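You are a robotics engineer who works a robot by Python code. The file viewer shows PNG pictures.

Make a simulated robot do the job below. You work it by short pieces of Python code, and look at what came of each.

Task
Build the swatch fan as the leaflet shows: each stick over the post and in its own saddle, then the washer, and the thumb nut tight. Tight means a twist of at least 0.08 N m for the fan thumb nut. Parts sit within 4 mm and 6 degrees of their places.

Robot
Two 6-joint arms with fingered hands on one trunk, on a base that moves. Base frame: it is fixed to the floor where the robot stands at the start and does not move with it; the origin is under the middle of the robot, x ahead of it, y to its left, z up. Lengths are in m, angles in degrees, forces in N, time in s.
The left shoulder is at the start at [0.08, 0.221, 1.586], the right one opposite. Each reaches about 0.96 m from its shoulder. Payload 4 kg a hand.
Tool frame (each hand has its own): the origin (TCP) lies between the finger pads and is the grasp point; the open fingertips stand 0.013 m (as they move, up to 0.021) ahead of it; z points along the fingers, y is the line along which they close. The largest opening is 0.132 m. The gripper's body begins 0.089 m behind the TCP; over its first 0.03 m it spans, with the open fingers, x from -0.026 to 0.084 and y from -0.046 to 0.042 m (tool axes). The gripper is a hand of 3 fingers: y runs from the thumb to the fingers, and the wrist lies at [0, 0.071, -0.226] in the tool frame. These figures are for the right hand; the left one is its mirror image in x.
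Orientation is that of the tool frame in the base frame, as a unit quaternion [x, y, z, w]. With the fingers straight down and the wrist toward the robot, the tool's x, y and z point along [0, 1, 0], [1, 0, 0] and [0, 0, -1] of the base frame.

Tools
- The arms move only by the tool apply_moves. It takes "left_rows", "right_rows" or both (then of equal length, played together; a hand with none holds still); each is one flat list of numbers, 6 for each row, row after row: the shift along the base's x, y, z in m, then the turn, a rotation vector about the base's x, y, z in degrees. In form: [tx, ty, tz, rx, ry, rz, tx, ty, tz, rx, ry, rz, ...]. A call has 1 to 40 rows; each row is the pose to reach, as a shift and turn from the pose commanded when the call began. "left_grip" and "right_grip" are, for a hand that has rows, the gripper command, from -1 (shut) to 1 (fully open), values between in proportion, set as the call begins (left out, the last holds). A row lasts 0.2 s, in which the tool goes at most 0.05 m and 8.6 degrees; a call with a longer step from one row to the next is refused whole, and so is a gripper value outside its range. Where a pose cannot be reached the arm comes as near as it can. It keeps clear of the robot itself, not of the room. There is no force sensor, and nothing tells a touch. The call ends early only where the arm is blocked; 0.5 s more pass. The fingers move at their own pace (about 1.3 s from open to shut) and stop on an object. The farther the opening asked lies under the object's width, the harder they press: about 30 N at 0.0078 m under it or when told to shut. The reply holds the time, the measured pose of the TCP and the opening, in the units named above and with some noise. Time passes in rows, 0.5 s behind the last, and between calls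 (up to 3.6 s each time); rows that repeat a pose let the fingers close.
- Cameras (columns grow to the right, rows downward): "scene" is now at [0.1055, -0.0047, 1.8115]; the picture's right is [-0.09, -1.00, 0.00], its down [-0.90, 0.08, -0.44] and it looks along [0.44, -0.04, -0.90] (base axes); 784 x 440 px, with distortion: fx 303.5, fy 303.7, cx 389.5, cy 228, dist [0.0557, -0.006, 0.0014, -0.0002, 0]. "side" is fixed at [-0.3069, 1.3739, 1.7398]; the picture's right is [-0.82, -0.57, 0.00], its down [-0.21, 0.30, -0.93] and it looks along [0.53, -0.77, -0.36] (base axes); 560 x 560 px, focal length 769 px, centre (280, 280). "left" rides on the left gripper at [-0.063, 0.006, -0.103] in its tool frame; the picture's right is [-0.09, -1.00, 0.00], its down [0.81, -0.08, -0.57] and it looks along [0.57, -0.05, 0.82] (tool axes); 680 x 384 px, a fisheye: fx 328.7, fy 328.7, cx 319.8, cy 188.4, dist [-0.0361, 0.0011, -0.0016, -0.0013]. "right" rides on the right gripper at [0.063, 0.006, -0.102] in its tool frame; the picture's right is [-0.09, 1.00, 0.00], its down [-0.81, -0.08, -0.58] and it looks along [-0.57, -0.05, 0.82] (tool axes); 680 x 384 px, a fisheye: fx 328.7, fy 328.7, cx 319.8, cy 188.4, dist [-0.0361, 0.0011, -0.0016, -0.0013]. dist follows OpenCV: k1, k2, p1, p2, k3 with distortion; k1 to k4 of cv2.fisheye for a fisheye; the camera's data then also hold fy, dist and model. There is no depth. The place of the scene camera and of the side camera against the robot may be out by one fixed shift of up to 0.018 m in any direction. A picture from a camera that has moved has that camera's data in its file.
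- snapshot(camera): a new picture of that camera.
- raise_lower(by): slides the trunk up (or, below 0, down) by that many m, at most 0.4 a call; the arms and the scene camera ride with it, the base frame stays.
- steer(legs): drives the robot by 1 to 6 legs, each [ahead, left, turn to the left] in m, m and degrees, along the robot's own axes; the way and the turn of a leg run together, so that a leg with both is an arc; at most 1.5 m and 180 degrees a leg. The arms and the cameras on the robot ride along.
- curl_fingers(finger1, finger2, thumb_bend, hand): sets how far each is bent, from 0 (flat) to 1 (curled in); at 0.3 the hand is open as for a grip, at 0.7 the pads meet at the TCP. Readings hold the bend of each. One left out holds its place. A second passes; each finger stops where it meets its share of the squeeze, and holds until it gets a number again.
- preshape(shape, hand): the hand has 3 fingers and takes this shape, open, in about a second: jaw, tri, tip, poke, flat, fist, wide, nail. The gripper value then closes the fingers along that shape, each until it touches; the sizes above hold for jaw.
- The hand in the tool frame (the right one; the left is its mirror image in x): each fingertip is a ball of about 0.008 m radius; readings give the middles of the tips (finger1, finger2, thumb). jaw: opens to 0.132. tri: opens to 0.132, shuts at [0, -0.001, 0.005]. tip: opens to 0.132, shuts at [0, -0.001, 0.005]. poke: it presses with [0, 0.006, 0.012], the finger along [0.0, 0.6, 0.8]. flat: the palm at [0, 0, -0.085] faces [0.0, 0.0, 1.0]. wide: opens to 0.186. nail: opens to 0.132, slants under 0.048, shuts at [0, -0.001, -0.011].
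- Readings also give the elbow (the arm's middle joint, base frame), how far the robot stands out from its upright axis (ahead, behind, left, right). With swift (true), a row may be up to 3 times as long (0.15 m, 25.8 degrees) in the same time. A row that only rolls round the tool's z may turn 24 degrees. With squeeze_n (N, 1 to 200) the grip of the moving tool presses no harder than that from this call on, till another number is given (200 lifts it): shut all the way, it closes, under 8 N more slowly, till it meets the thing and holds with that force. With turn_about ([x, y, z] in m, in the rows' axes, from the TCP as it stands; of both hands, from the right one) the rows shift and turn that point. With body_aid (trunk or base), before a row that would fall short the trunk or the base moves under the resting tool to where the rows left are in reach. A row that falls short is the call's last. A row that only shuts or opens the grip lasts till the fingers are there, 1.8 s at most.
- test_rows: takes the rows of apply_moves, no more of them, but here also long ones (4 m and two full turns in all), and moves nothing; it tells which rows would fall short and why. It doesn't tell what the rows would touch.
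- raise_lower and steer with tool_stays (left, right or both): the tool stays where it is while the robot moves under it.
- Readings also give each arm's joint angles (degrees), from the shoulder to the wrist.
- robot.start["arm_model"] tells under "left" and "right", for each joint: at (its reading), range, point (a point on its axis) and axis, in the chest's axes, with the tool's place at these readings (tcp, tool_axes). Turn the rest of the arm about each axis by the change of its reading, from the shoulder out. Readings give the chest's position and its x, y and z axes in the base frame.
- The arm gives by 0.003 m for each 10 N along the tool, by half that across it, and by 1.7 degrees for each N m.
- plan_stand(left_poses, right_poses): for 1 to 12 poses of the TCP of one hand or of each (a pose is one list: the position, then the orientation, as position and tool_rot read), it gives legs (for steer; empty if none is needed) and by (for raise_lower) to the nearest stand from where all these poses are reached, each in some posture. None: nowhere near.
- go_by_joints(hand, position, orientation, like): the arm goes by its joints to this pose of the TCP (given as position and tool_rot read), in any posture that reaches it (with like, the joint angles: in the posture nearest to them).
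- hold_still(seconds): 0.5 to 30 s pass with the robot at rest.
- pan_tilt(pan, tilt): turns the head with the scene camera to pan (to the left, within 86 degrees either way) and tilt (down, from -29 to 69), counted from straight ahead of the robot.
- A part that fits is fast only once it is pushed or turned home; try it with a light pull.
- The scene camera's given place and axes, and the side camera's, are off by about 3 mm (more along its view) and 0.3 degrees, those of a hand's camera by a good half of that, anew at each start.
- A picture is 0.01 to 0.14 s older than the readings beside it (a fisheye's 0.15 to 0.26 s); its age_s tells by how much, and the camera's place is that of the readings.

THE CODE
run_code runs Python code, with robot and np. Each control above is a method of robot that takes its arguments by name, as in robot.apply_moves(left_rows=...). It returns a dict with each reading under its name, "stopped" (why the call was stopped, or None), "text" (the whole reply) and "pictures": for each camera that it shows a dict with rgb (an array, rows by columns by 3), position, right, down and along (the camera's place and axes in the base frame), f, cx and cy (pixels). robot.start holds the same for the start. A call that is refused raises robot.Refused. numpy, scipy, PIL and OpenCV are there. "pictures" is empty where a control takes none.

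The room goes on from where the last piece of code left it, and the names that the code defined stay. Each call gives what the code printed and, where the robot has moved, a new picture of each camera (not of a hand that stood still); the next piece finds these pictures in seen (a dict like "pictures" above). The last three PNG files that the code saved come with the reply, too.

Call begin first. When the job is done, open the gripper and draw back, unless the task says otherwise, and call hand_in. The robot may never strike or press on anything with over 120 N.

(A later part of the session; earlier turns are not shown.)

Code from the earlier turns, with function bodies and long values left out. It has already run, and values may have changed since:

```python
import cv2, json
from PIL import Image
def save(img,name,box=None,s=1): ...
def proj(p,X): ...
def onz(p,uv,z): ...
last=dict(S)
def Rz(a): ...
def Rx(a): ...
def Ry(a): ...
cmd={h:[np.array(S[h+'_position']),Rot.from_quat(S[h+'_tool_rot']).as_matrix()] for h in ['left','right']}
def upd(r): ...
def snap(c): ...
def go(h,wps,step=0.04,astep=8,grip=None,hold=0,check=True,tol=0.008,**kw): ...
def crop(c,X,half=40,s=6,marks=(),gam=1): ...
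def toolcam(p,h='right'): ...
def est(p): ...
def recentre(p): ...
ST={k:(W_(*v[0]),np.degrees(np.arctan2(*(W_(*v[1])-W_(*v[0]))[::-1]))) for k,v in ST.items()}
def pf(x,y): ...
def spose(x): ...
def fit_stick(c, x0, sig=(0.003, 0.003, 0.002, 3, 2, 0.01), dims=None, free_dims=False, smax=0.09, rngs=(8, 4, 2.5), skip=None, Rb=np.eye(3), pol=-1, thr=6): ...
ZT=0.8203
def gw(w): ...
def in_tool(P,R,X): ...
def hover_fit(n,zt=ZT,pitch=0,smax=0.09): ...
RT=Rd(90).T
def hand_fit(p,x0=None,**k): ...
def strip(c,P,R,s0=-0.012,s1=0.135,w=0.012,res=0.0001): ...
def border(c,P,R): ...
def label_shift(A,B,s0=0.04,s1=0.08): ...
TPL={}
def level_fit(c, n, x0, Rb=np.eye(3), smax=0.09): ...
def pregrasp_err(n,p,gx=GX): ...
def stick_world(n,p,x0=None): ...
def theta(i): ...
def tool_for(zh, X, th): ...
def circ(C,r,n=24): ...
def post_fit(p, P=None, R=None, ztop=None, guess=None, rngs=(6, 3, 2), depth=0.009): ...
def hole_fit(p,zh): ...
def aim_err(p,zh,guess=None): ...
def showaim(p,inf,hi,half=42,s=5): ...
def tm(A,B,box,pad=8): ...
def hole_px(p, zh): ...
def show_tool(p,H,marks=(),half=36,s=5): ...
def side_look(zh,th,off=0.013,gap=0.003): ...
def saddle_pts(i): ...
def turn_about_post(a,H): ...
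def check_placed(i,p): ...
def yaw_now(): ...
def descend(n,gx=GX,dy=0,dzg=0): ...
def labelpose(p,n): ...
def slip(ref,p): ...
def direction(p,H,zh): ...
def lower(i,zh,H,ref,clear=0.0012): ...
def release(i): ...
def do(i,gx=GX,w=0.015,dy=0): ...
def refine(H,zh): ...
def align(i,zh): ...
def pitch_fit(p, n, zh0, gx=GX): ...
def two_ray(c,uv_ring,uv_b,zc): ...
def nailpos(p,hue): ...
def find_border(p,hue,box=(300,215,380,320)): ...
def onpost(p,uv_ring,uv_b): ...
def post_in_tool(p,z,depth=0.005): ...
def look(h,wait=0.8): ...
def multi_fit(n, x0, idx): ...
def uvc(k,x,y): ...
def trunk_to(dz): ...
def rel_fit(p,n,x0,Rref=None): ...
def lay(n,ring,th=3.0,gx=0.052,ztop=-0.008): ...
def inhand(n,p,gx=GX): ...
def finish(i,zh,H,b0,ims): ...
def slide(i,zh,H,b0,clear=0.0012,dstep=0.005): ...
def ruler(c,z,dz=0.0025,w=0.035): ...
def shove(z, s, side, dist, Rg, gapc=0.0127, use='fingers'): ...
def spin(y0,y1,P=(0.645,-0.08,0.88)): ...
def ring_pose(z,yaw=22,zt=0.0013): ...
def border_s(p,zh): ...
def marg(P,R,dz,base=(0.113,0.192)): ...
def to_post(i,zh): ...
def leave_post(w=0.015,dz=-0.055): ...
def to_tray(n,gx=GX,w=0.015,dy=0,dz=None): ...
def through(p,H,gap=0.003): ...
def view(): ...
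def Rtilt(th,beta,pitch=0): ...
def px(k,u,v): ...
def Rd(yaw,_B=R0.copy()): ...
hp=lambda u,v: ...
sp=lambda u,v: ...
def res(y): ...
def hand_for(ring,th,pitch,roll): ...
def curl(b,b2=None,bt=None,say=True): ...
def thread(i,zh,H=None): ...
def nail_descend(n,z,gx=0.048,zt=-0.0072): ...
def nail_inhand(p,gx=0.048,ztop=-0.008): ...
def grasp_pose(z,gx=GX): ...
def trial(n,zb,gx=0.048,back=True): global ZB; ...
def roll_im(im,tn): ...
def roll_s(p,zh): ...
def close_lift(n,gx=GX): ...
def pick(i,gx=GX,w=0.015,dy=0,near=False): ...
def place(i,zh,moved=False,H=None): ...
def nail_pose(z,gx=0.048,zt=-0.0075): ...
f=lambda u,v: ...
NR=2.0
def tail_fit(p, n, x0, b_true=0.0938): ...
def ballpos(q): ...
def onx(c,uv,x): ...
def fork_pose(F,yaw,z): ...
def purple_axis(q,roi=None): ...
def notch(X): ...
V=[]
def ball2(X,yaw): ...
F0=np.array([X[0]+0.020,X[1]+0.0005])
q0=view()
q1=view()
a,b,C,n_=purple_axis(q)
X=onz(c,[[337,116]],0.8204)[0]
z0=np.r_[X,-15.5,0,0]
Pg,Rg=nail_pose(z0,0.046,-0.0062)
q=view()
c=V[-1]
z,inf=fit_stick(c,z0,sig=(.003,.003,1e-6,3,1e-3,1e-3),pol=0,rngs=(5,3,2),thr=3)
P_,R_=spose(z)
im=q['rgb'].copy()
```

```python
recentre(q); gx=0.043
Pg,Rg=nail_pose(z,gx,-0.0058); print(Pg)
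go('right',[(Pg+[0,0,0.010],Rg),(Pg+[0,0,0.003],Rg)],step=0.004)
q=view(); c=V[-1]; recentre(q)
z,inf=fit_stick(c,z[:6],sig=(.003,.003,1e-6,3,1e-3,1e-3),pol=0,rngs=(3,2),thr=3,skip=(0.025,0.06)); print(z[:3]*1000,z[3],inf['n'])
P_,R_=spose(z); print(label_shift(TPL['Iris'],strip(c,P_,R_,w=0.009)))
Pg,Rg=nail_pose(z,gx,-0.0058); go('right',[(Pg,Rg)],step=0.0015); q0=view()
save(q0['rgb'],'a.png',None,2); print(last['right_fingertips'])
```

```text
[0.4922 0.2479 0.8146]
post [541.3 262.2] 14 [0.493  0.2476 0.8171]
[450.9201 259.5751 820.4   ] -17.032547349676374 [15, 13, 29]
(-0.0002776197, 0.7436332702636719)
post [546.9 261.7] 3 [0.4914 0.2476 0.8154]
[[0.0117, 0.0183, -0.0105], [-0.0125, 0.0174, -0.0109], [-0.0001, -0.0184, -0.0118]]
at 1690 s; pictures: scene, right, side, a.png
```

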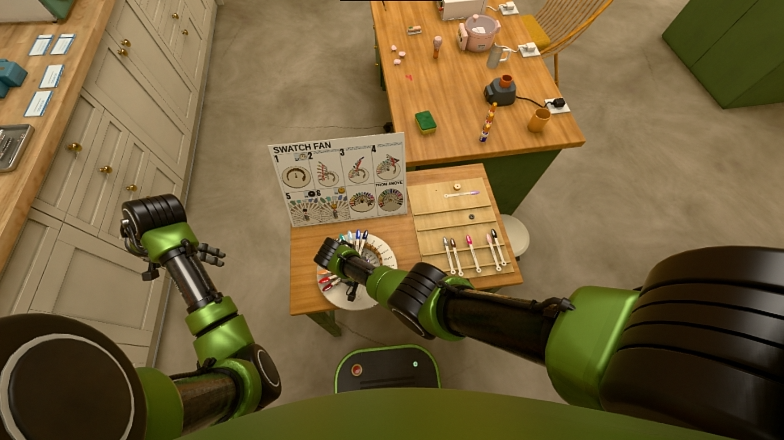

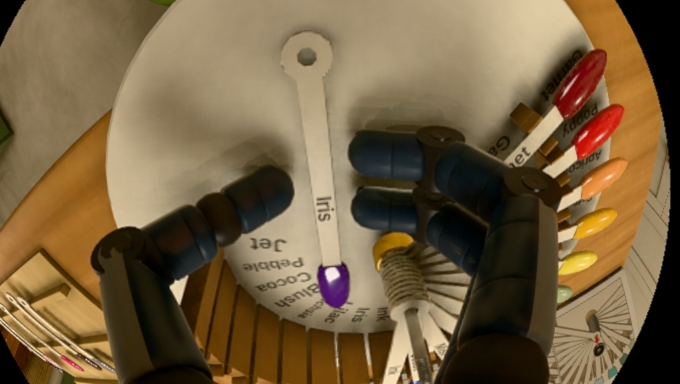

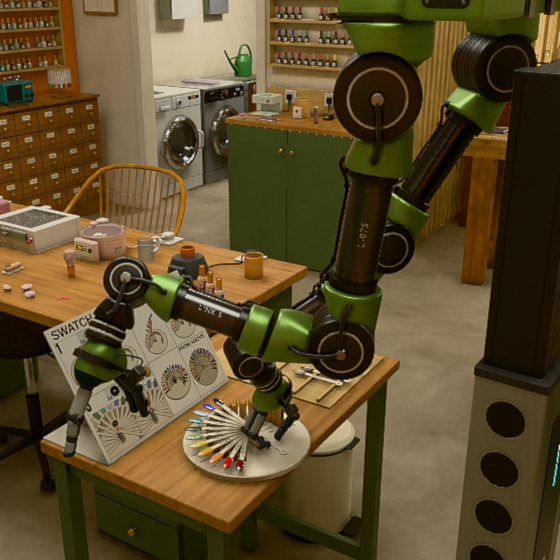

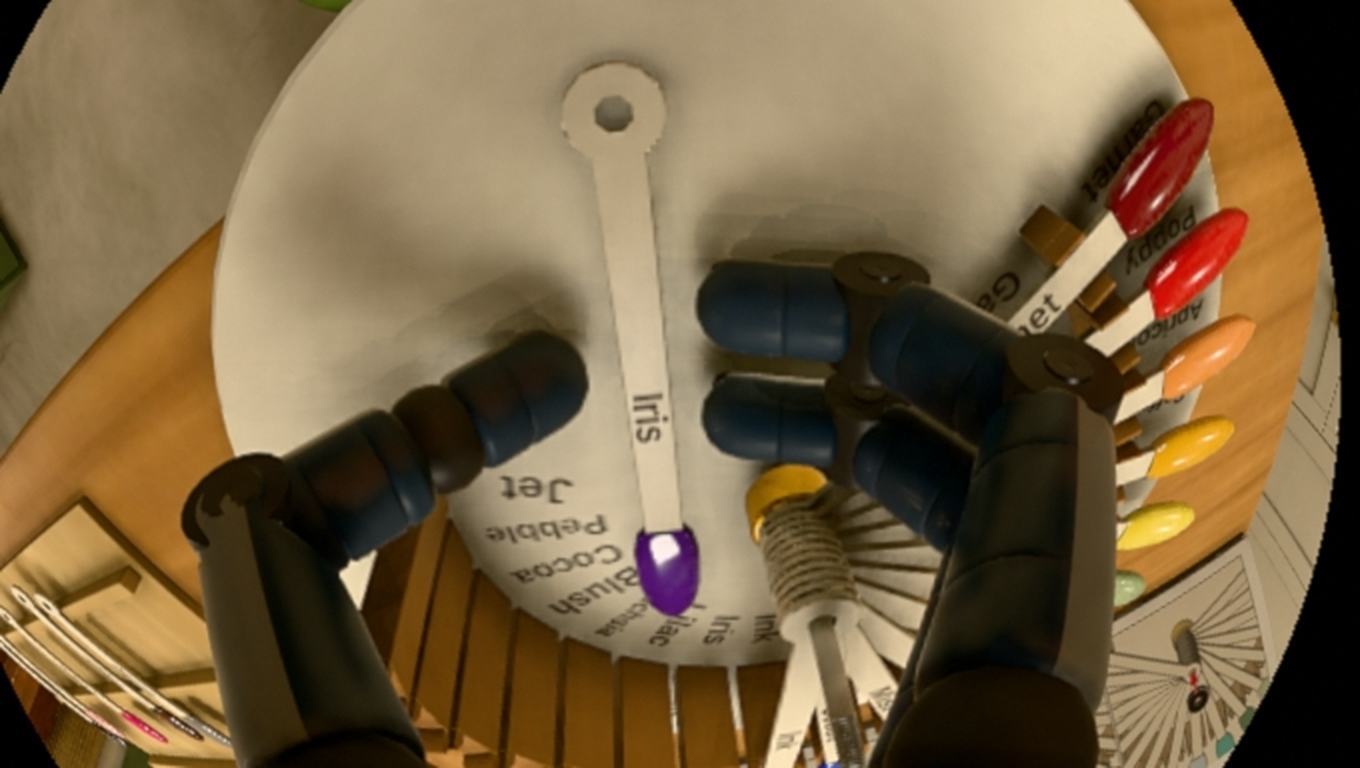

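```python
go('right',[tuple(cmd['right'])],grip=-1,hold=1,squeeze_n=5); q0=look('right',0.6); print(last['right_gripper_width'],last['right_fingertips'])
P,R=cmd['right']; go('right',[(P+[0,0,0.008],R)],step=0.004); q1=look('right',1.0); print(last['right_gripper_width'],last['right_fingertips'])
save(np.hstack([q['rgb'][0:340,200:440] for q in (q0,q1)]),'a.png',None,2.5)
zn,inf=fit_stick(toolcam(q1),[gx,-0.0005,-0.008,0,0,0],sig=(.003,.003,1e-6,3,1e-3,1e-3),Rb=RT,skip=(gx-0.018,gx+0.022),pol=0,thr=3); print(zn[:3]*1000,zn[3],inf['n'],border_s(q1,zn))
```

```text
0.0 [[0.0119, 0.0027, -0.0116], [-0.0127, 0.003, -0.0125], [-0.0007, -0.0042, -0.0145]]
0.0 [[0.0119, 0.0027, -0.0116], [-0.0127, 0.003, -0.0125], [-0.0007, -0.0042, -0.0145]]
[42.3075 -0.6281 -8.    ] 1.3329710635597232 [1, 7, 14] 81.4
at 1696 s; pictures: scene, right, side, a.png
```

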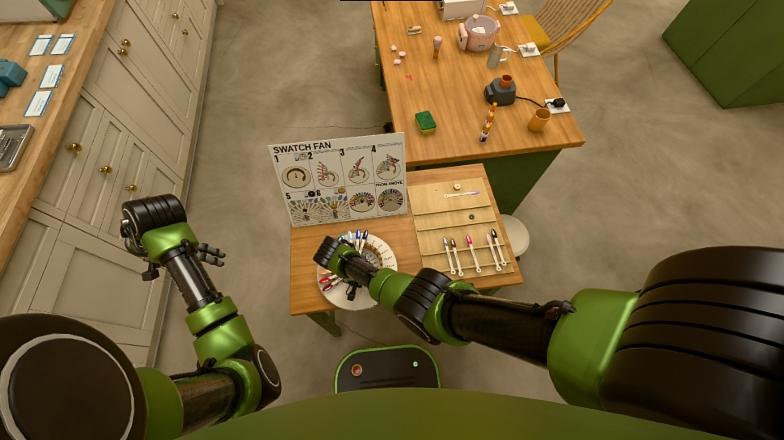

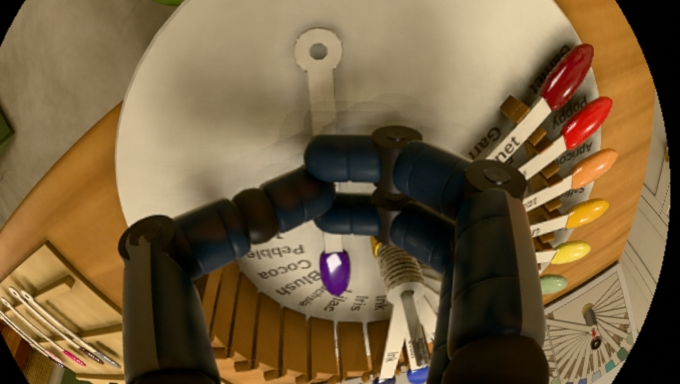

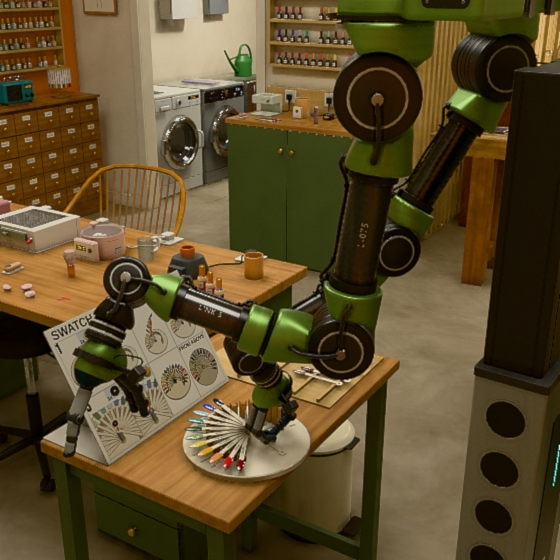

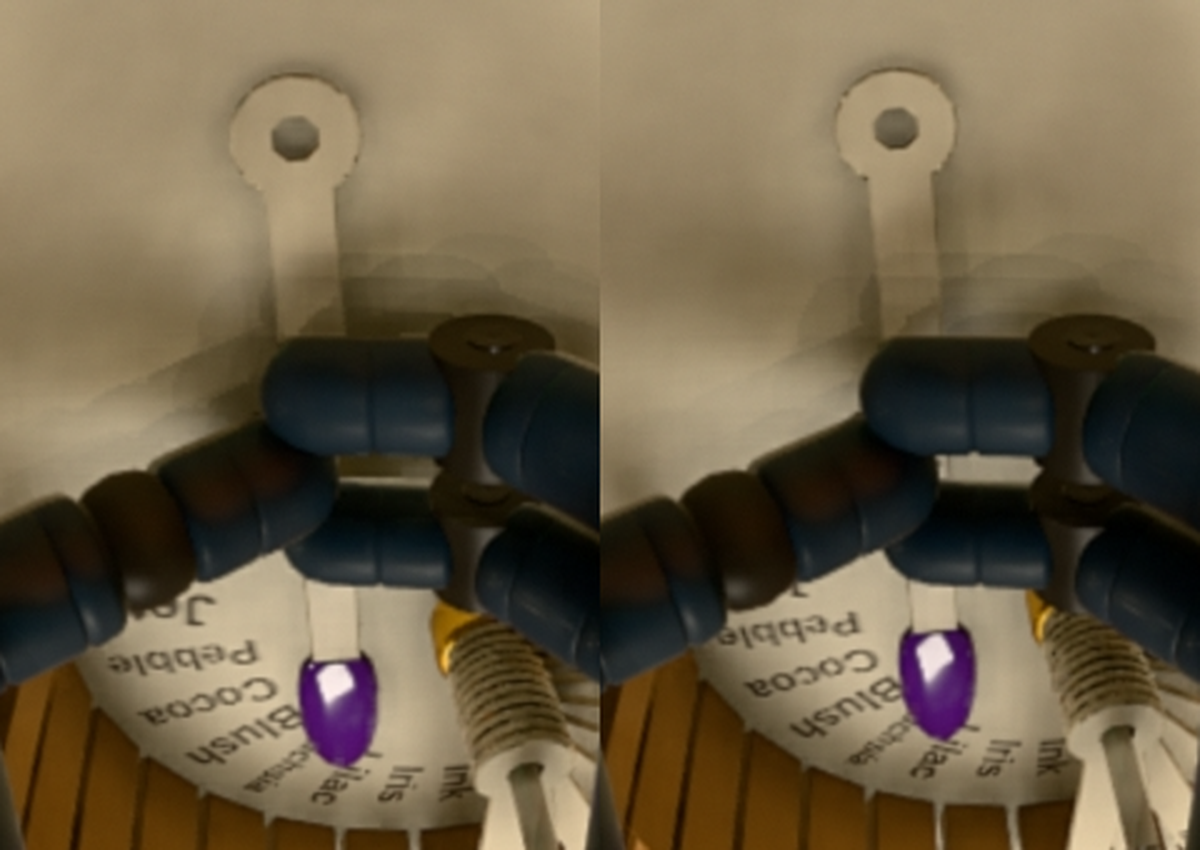

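```python
go('right',[tuple(cmd['right'])],grip=gw(0.019),hold=6)
q=view(); c=V[-1]; recentre(q)
z,inf=fit_stick(c,[*(z[:3]+[0.0005,0.002,0]),z[3],0,0],sig=(.003,.003,1e-6,3,1e-3,1e-3),pol=0,rngs=(5,3,2),thr=3,skip=(0.025,0.06)); print(z[:3]*1000,z[3],inf['n'])
Pg,Rg=nail_pose(z,gx,-0.0058)
for dz in (0.002,0,-0.001,-0.002):
    go('right',[(Pg+[0,0,dz],Rg)],step=0.002); q=look('right',0.6); Pe,Re=est(q)
    zz,inf=fit_stick(toolcam(q),[gx,-0.0005,-0.0058+dz,0,0,0],sig=(.003,.003,1e-6,3,1e-3,1e-3),Rb=RT,skip=(0.025,0.06),pol=0,thr=3,rngs=(4,3,2))
    print(dz,'cmd',round(cmd['right'][0][2],4),'est',round(Pe[2],4),'border',border_s(q,zz),(np.array(last['right_fingertips'])*1000).round(1).tolist(),last['right_bend'])
save(q['rgb'],'a.png',None,2)
```

```text
post [545.7 261.8] 15 [0.4918 0.2473 0.8239]
[452.0369 262.9796 820.4   ] -18.595883265847178 [17, 12, 30]
0.002 cmd 0.8166 est 0.816 border 94.0 [[12.3, 17.3, -10.2], [-12.0, 17.1, -10.4], [0.1, -19.2, -11.6]] [0.7, 0.7, 0.48]
0 cmd 0.8146 est 0.8156 border 93.9 [[12.3, 17.3, -10.2], [-12.0, 17.1, -10.4], [0.1, -19.2, -11.6]] [0.7, 0.7, 0.48]
-0.001 cmd 0.8136 est 0.8146 border 92.9 [[12.3, 17.3, -10.2], [-12.0, 17.1, -10.4], [0.2, -18.4, -12.2]] [0.7, 0.7, 0.49]
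-0.002 cmd 0.8126 est 0.8148 border 92.2 [[12.3, 17.3, -10.2], [-12.0, 17.1, -10.4], [0.7, -18.7, -11.7]] [0.7, 0.7, 0.48]
at 1706 s; pictures: scene, right, side, a.png
```

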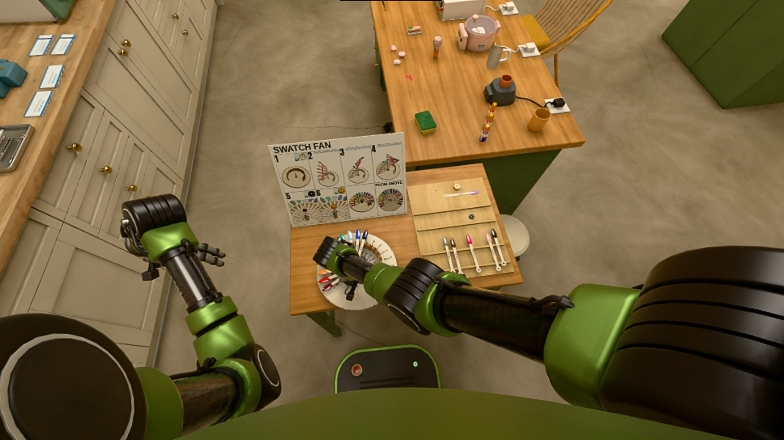

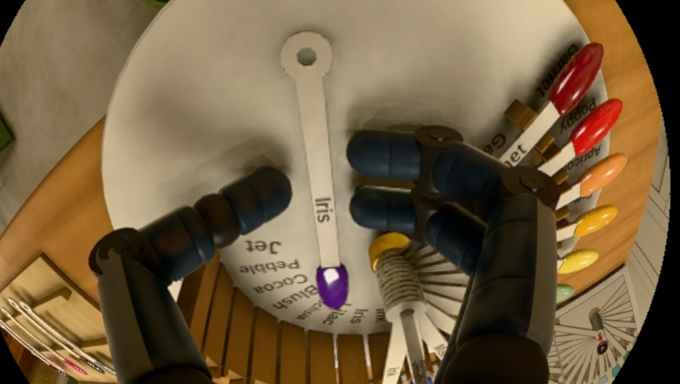

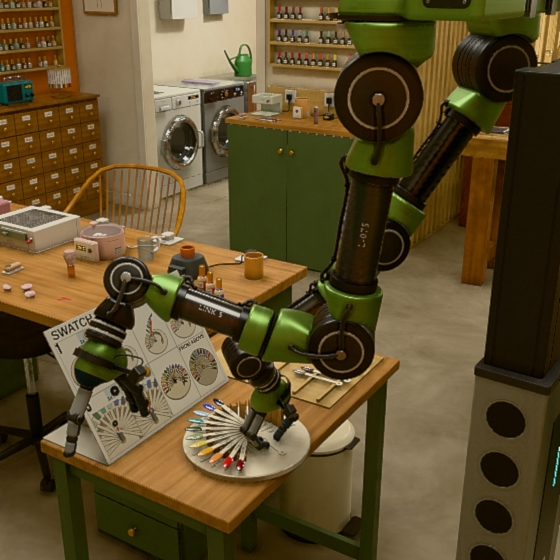

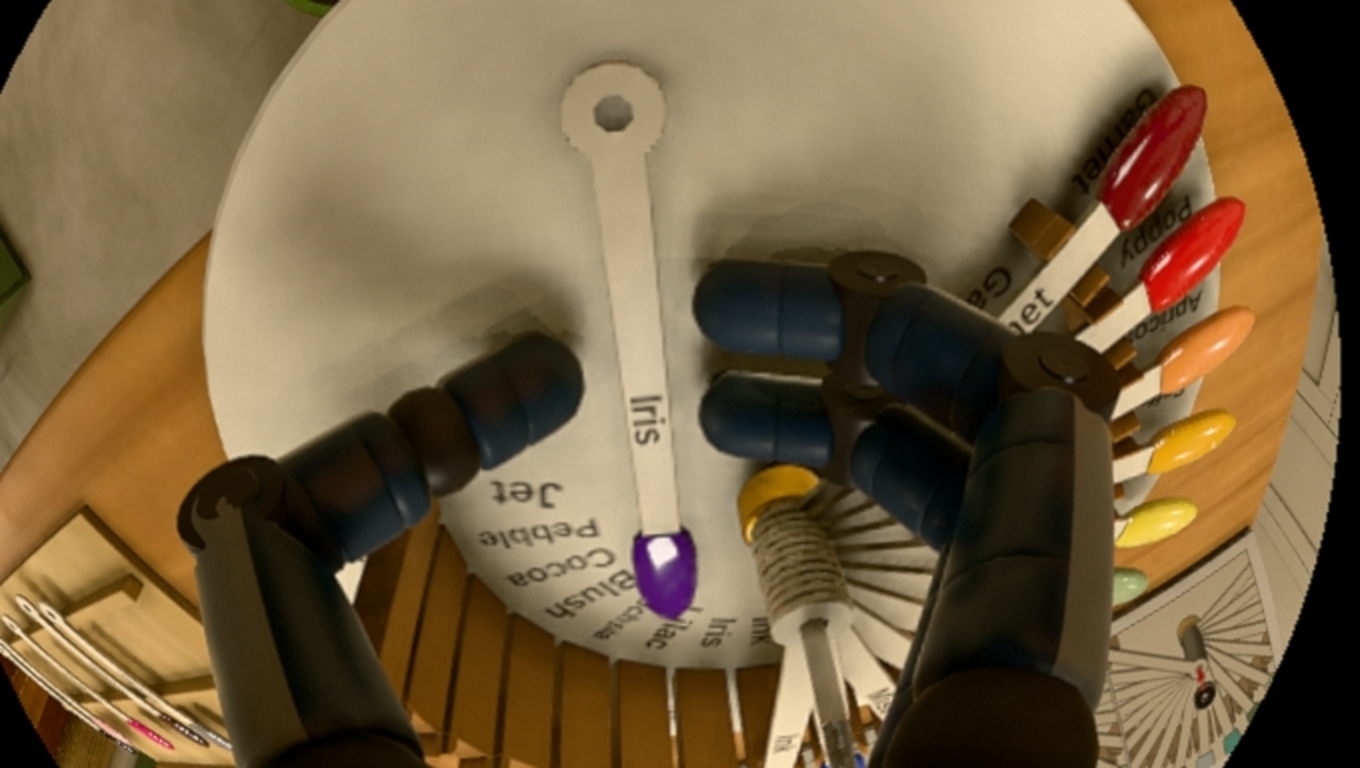

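```python
go('right',[tuple(cmd['right'])],grip=-1,hold=1,squeeze_n=5); q0=look('right',0.6); print(last['right_gripper_width'],last['right_fingertips'],est(q0)[0])
P,R=cmd['right']; go('right',[(P+[0,0,0.010],R)],step=0.005); q1=look('right',1.0); print(last['right_gripper_width'],last['right_fingertips'])
save(np.hstack([q['rgb'][0:340,200:440] for q in (q0,q1)]),'a.png',None,2.5)
zn,inf=fit_stick(toolcam(q1),[gx,-0.0005,-0.008,0,0,0],sig=(.003,.003,1e-6,3,1e-3,1e-3),Rb=RT,skip=(gx-0.018,gx+0.022),pol=0,thr=3); print(zn[:3]*1000,zn[3],inf['n'],border_s(q1,zn))
```

```text
0.0 [[0.0123, 0.0016, -0.0122], [-0.0119, 0.0016, -0.0122], [-0.0001, -0.0038, -0.0141]] [0.4938 0.2502 0.8126]
0.0 [[0.0123, 0.0016, -0.0122], [-0.0119, 0.0016, -0.0122], [-0.0001, -0.0038, -0.0141]]
[42.4619 -0.0594 -8.    ] 0.24194590092110993 [1, 2, 30] 94.6
at 1710 s; pictures: scene, right, side, a.png
```

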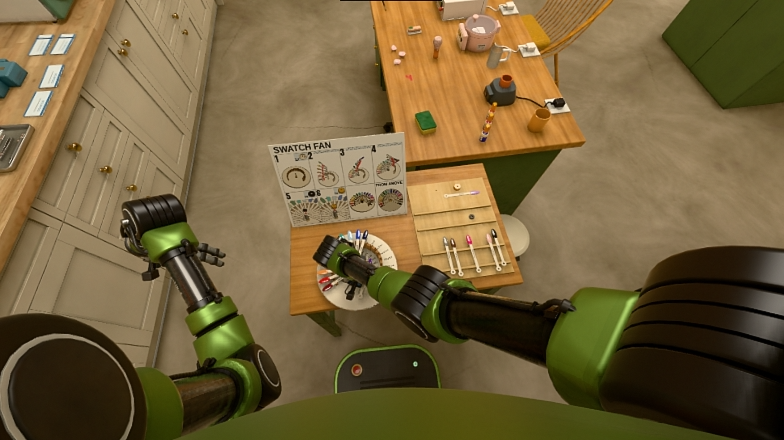

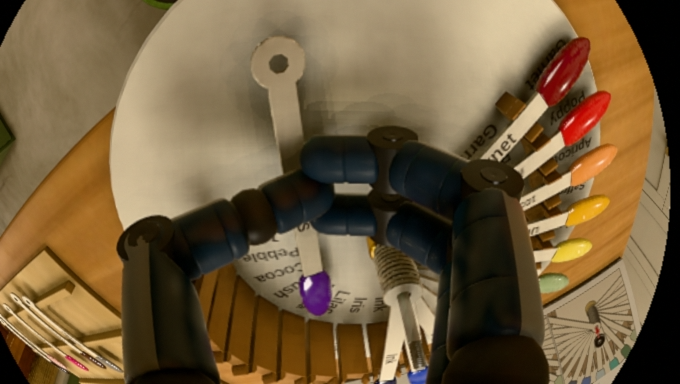

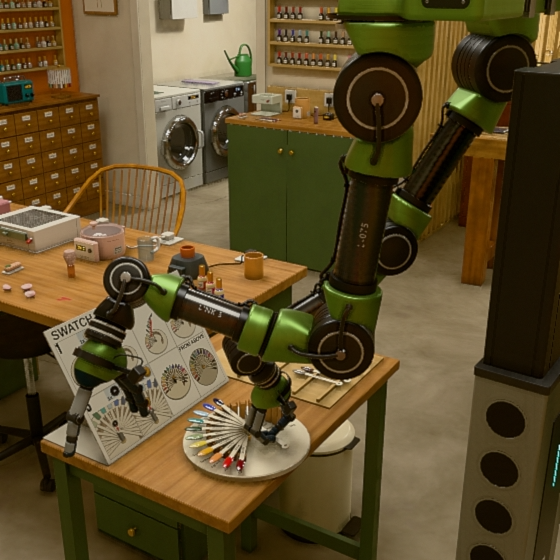

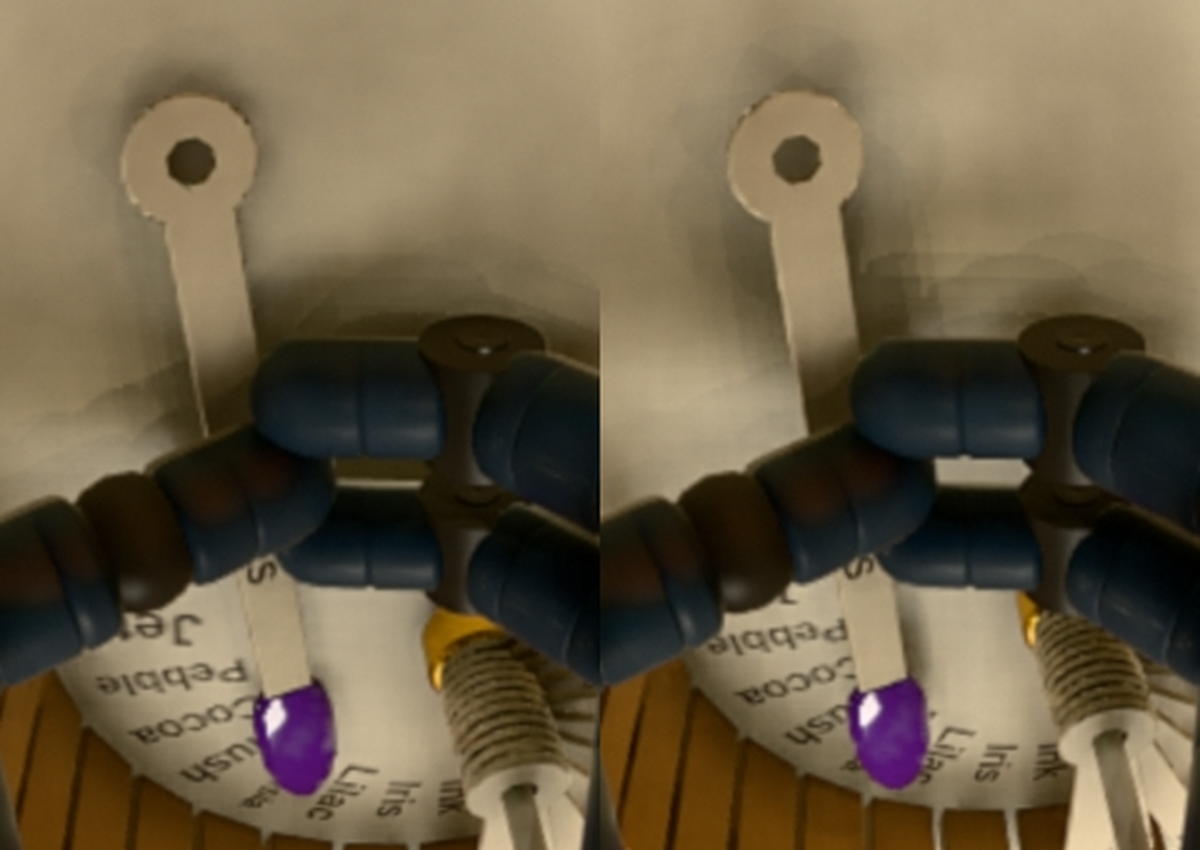

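```python
def nfit(q,x0):
    zn,inf=fit_stick(toolcam(q),x0,sig=(.003,.003,.002,3,2,15),Rb=RT,skip=(0.026,0.068),pol=0,thr=3,rngs=(6,3,2)); print((zn[:3]*1000).round(1),zn[3:6].round(1),inf['n'],inf['rms'],'border',border_s(q,zn)); return zn,inf
c=toolcam(q1); print(onz(c,[[278,63],[315,273]],-0.009)*1000)
X=onz(c,[[278,63]],-0.009)[0]
zn,inf=nfit(q1,[*X,0,0,-20])
P,R=cmd['right']; go('right',[(P+[0,0,0.012],R)],step=0.004); q2=look('right',2.0); zn,inf=nfit(q2,zn[:6])
im=crop(toolcam(q2),[0,-0.008,-0.008],150,4,[(inf['X'],(0,0,255))],gam=0.7)[0]; save(im,'a.png')
sd=snap('side'); im,_=crop(sd,cmd['right'][0],half=45,s=11,gam=0.8); Image.fromarray(im).save('b.png')
```

```text
[[ 42.9088  -8.8516  -9.    ]
 [-50.9691  -7.448   -9.    ]]
[ 43.2  -8.5 -11.5] [  0.2   0.5 -24.3] [30, 17, 42] 0.37 border 92.2
[ 42.8  -8.7 -10.3] [  0.3  -1.7 -20.7] [29, 14, 41] 0.32 border 93.2
at 1714 s; pictures: scene, right, side, a.png, b.png
```

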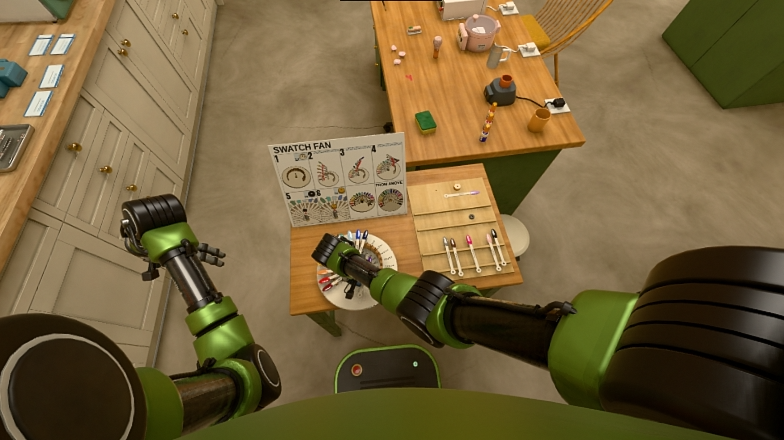

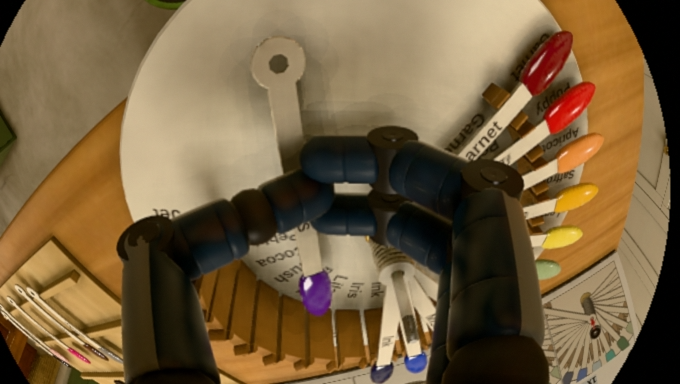

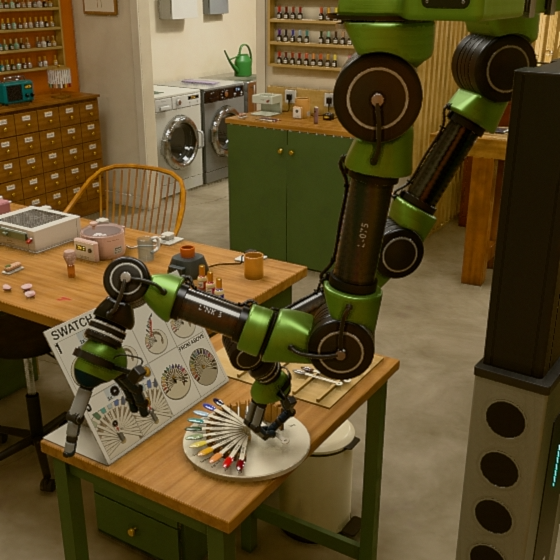

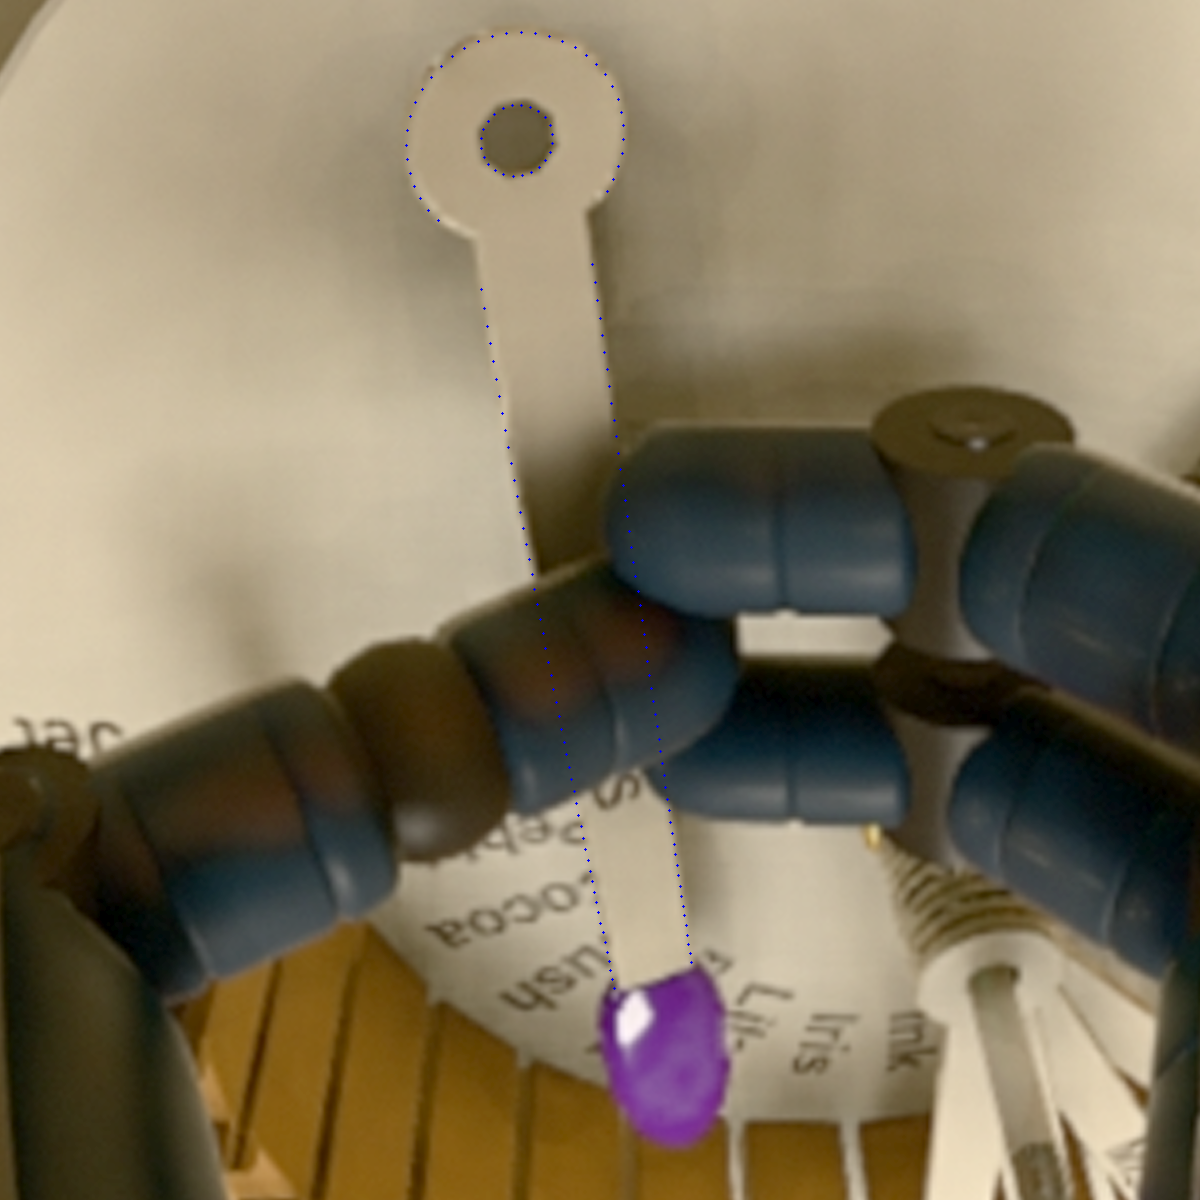

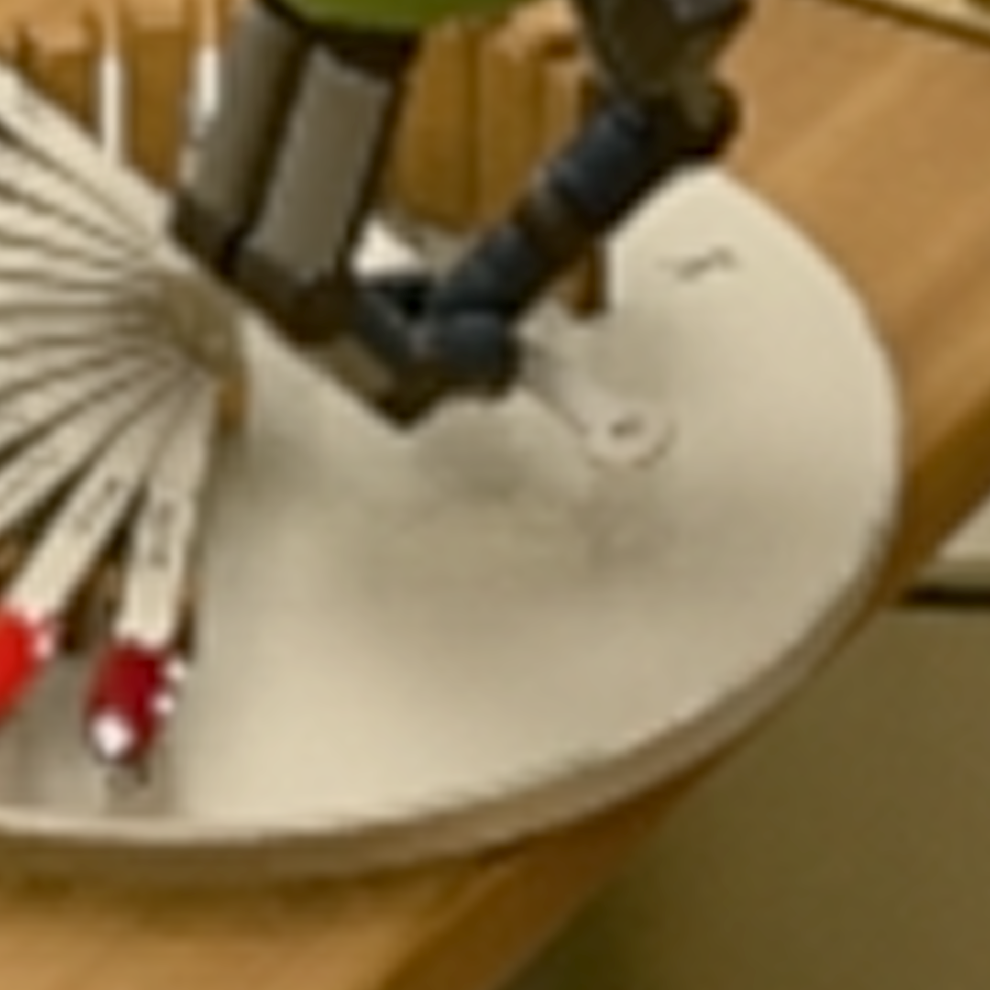

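```python
P,R=cmd['right']
go('right',[([P[0],P[1],0.884],Ry(-3)@R)],step=0.005)
q=look('right',0.5); zn2,inf=nfit(q,zn[:6]); assert np.linalg.norm(zn2[:2]-zn[:2])<0.002
go('right',[([0.505,0.16,0.884],Ry(-4)@Rx(2)@Rd(78)),([0.525,0.09,0.875],Ry(-3)@Rx(2)@Rd(85)),([0.54,0.02,0.85],Rz(3)@Rx(8)@Rd(90))],step=0.008,astep=2)
q=look('right',0.5); zn2,inf=nfit(q,zn[:6])
trunk_to(-0.055)
q=look('right',0.5); zn2,inf=nfit(q,zn[:6]); save(q['rgb'],'a.png',None,2)
```

```text
[ 43.6  -8.6 -11.6] [  0.2   0.3 -15.1] [35, 17, 47] 0.17 border 92.5
[ 43.4  -8.6 -12. ] [ -0.    1.9 -18.5] [31, 15, 44] 0.28 border 91.9
trunk -0.055 [-0.4 -0.6 -0.3]
[ 43.2  -8.8 -11. ] [  0.1   1.9 -15.3] [29, 13, 45] 0.28 border 92.9
at 1729 s; pictures: scene, right, left, side, a.png
```

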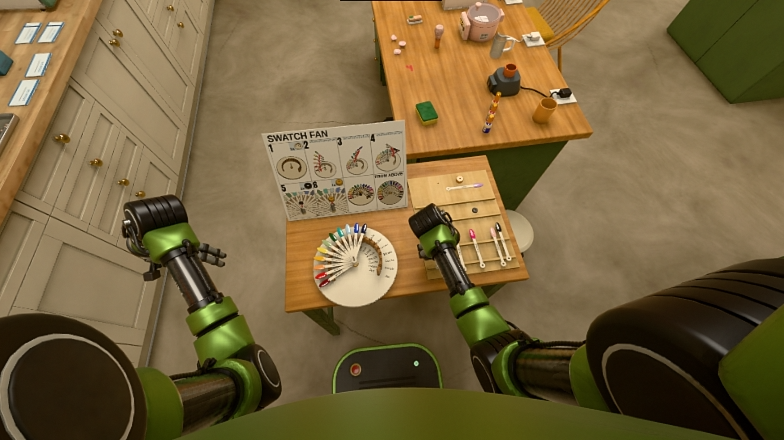

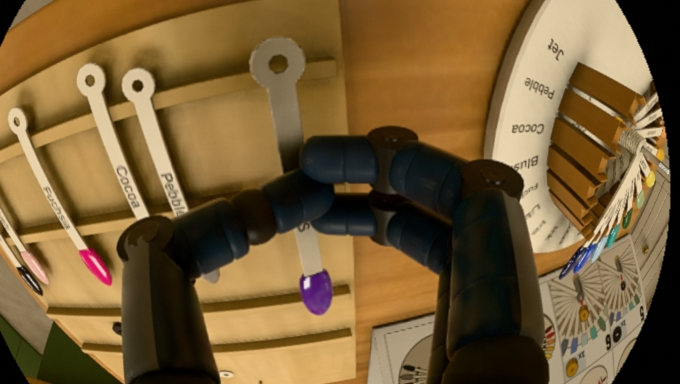

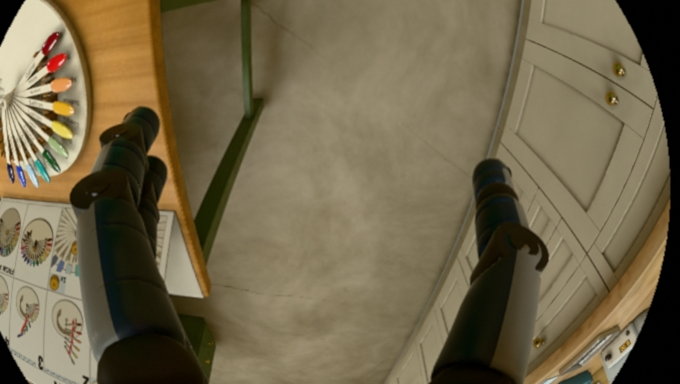

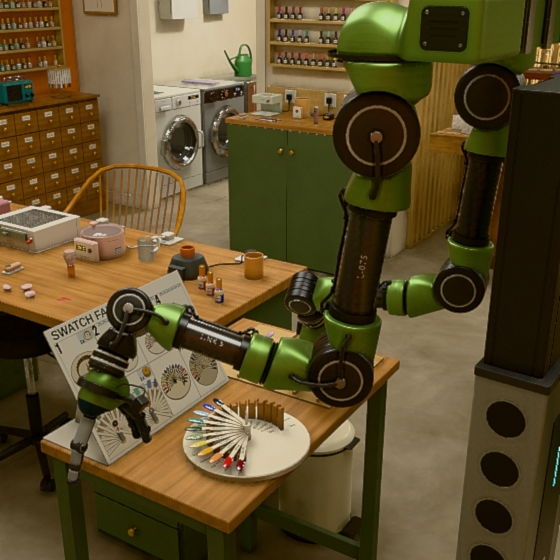

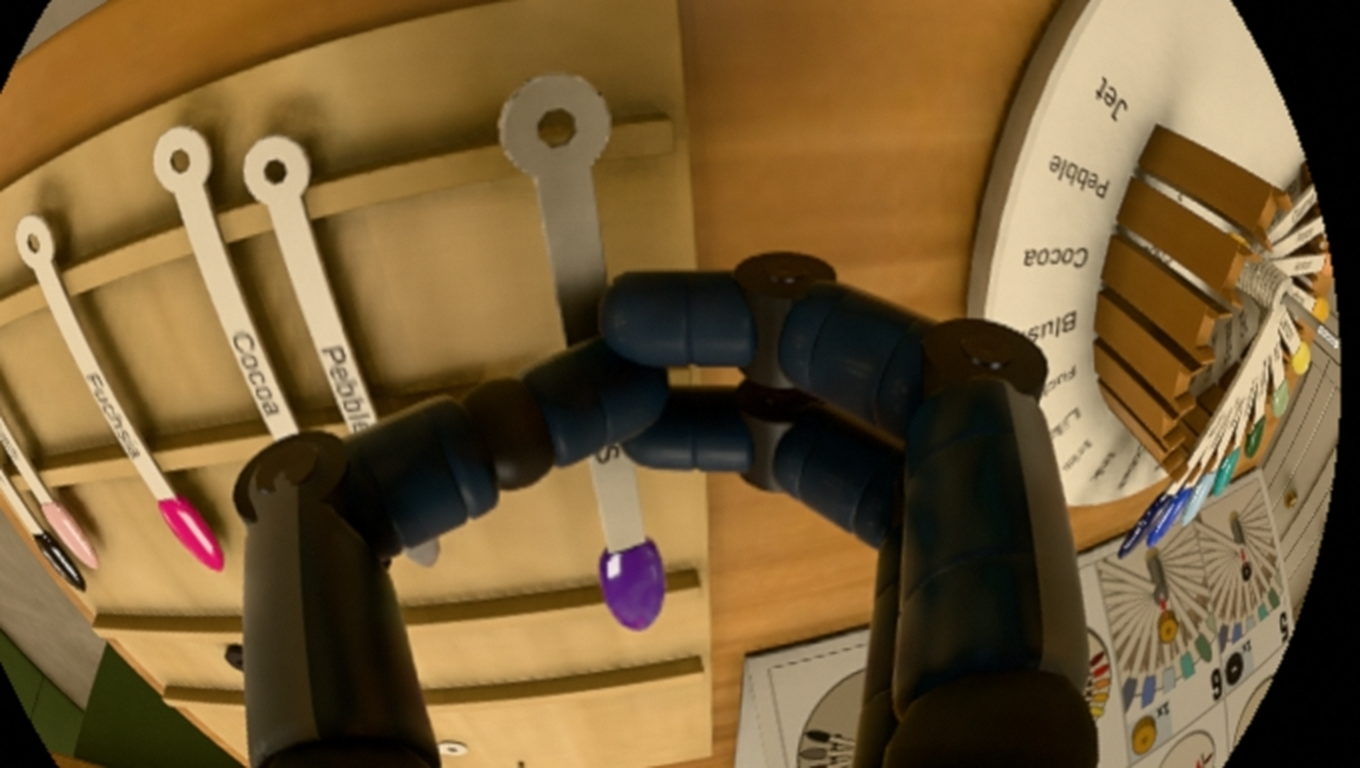

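```python
recentre(q)
R1=Rz(3)@Rx(8)@Rd(90); P1=np.array([0.4975,0.0,ZT+0.0012])-R1@np.array([0.0432,-0.0087,-0.0105])
go('right',[(P1+[0,0,0.012],R1),(P1+[0,0,0.005],R1)],step=0.005); recentre(look('right'))
go('right',[(P1,R1)],step=0.0015); q0=look('right',0.5)
go('right',[tuple(cmd['right'])],grip=gw(0.012),hold=3); q1=look('right',0.5)
go('right',[tuple(cmd['right'])],grip=gw(0.034),hold=4); q2=look('right',0.5)
save(np.hstack([q['rgb'][0:340,200:440] for q in (q0,q1,q2)]),'a.png',None,2.2)
```

```text
at 1738 s; pictures: scene, right, side, a.png
```

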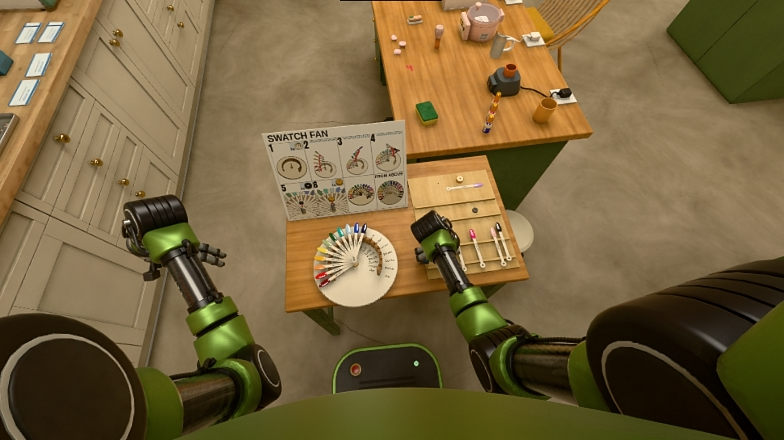

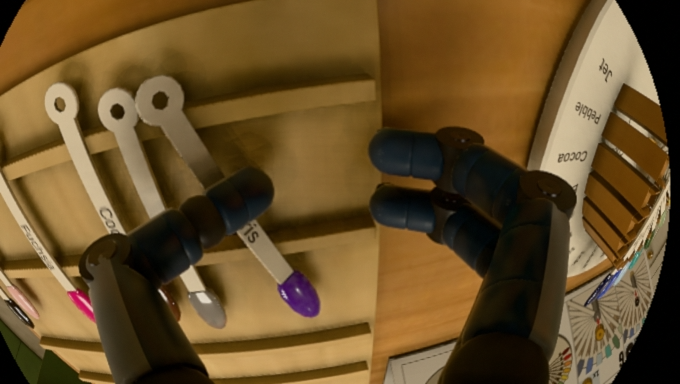

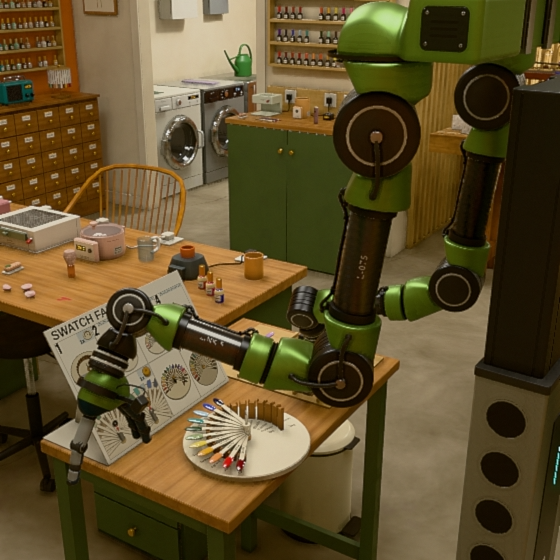

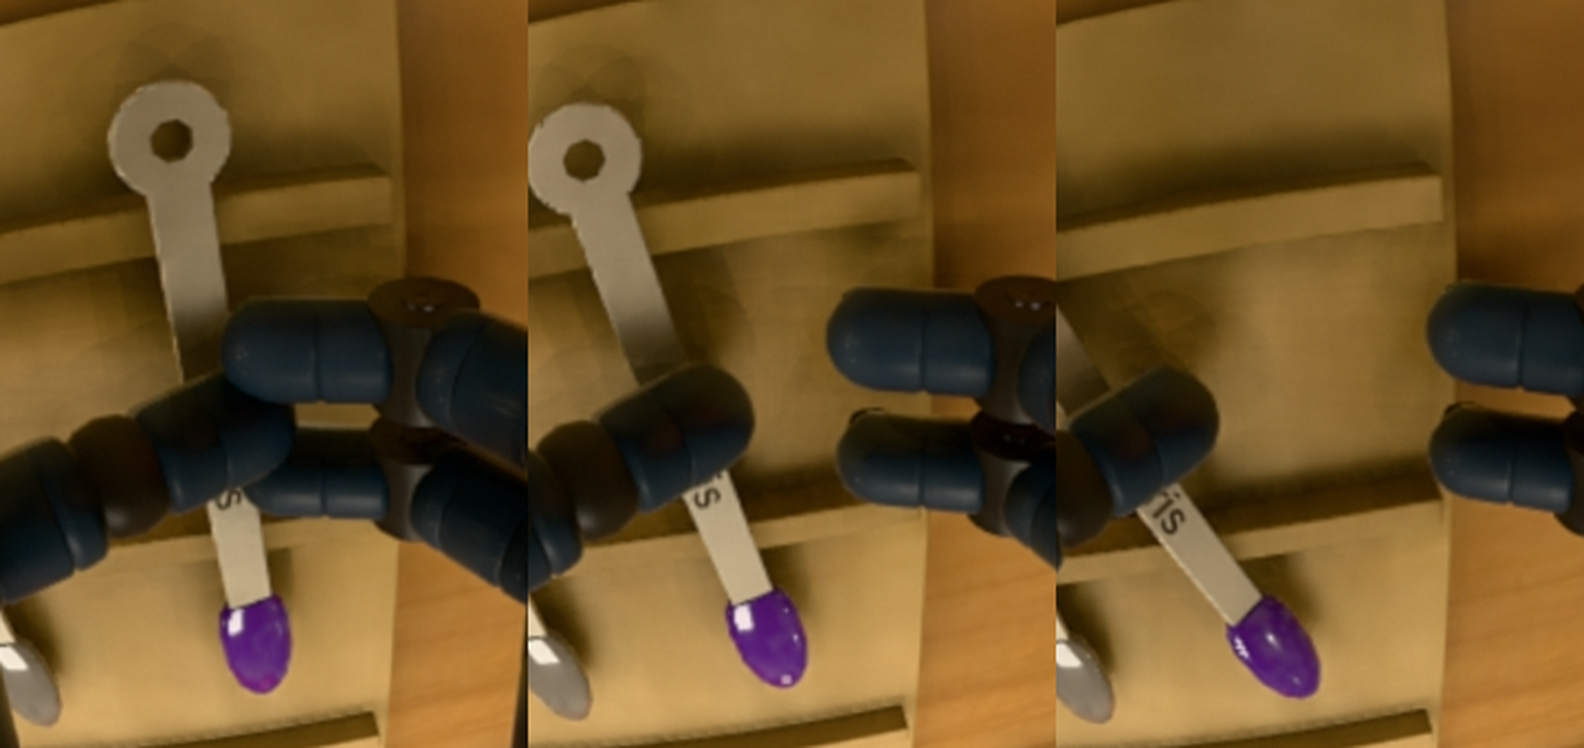

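```python
P,R=cmd['right']; go('right',[(P+[0,0.002,0.006],R),(P+[0,-0.005,0.03],Rd(100))],step=0.004,astep=3)
q=look('right'); save(q['rgb'],'a.png',None,2)
```

```text
at 1741 s; pictures: scene, right, side, a.png
```

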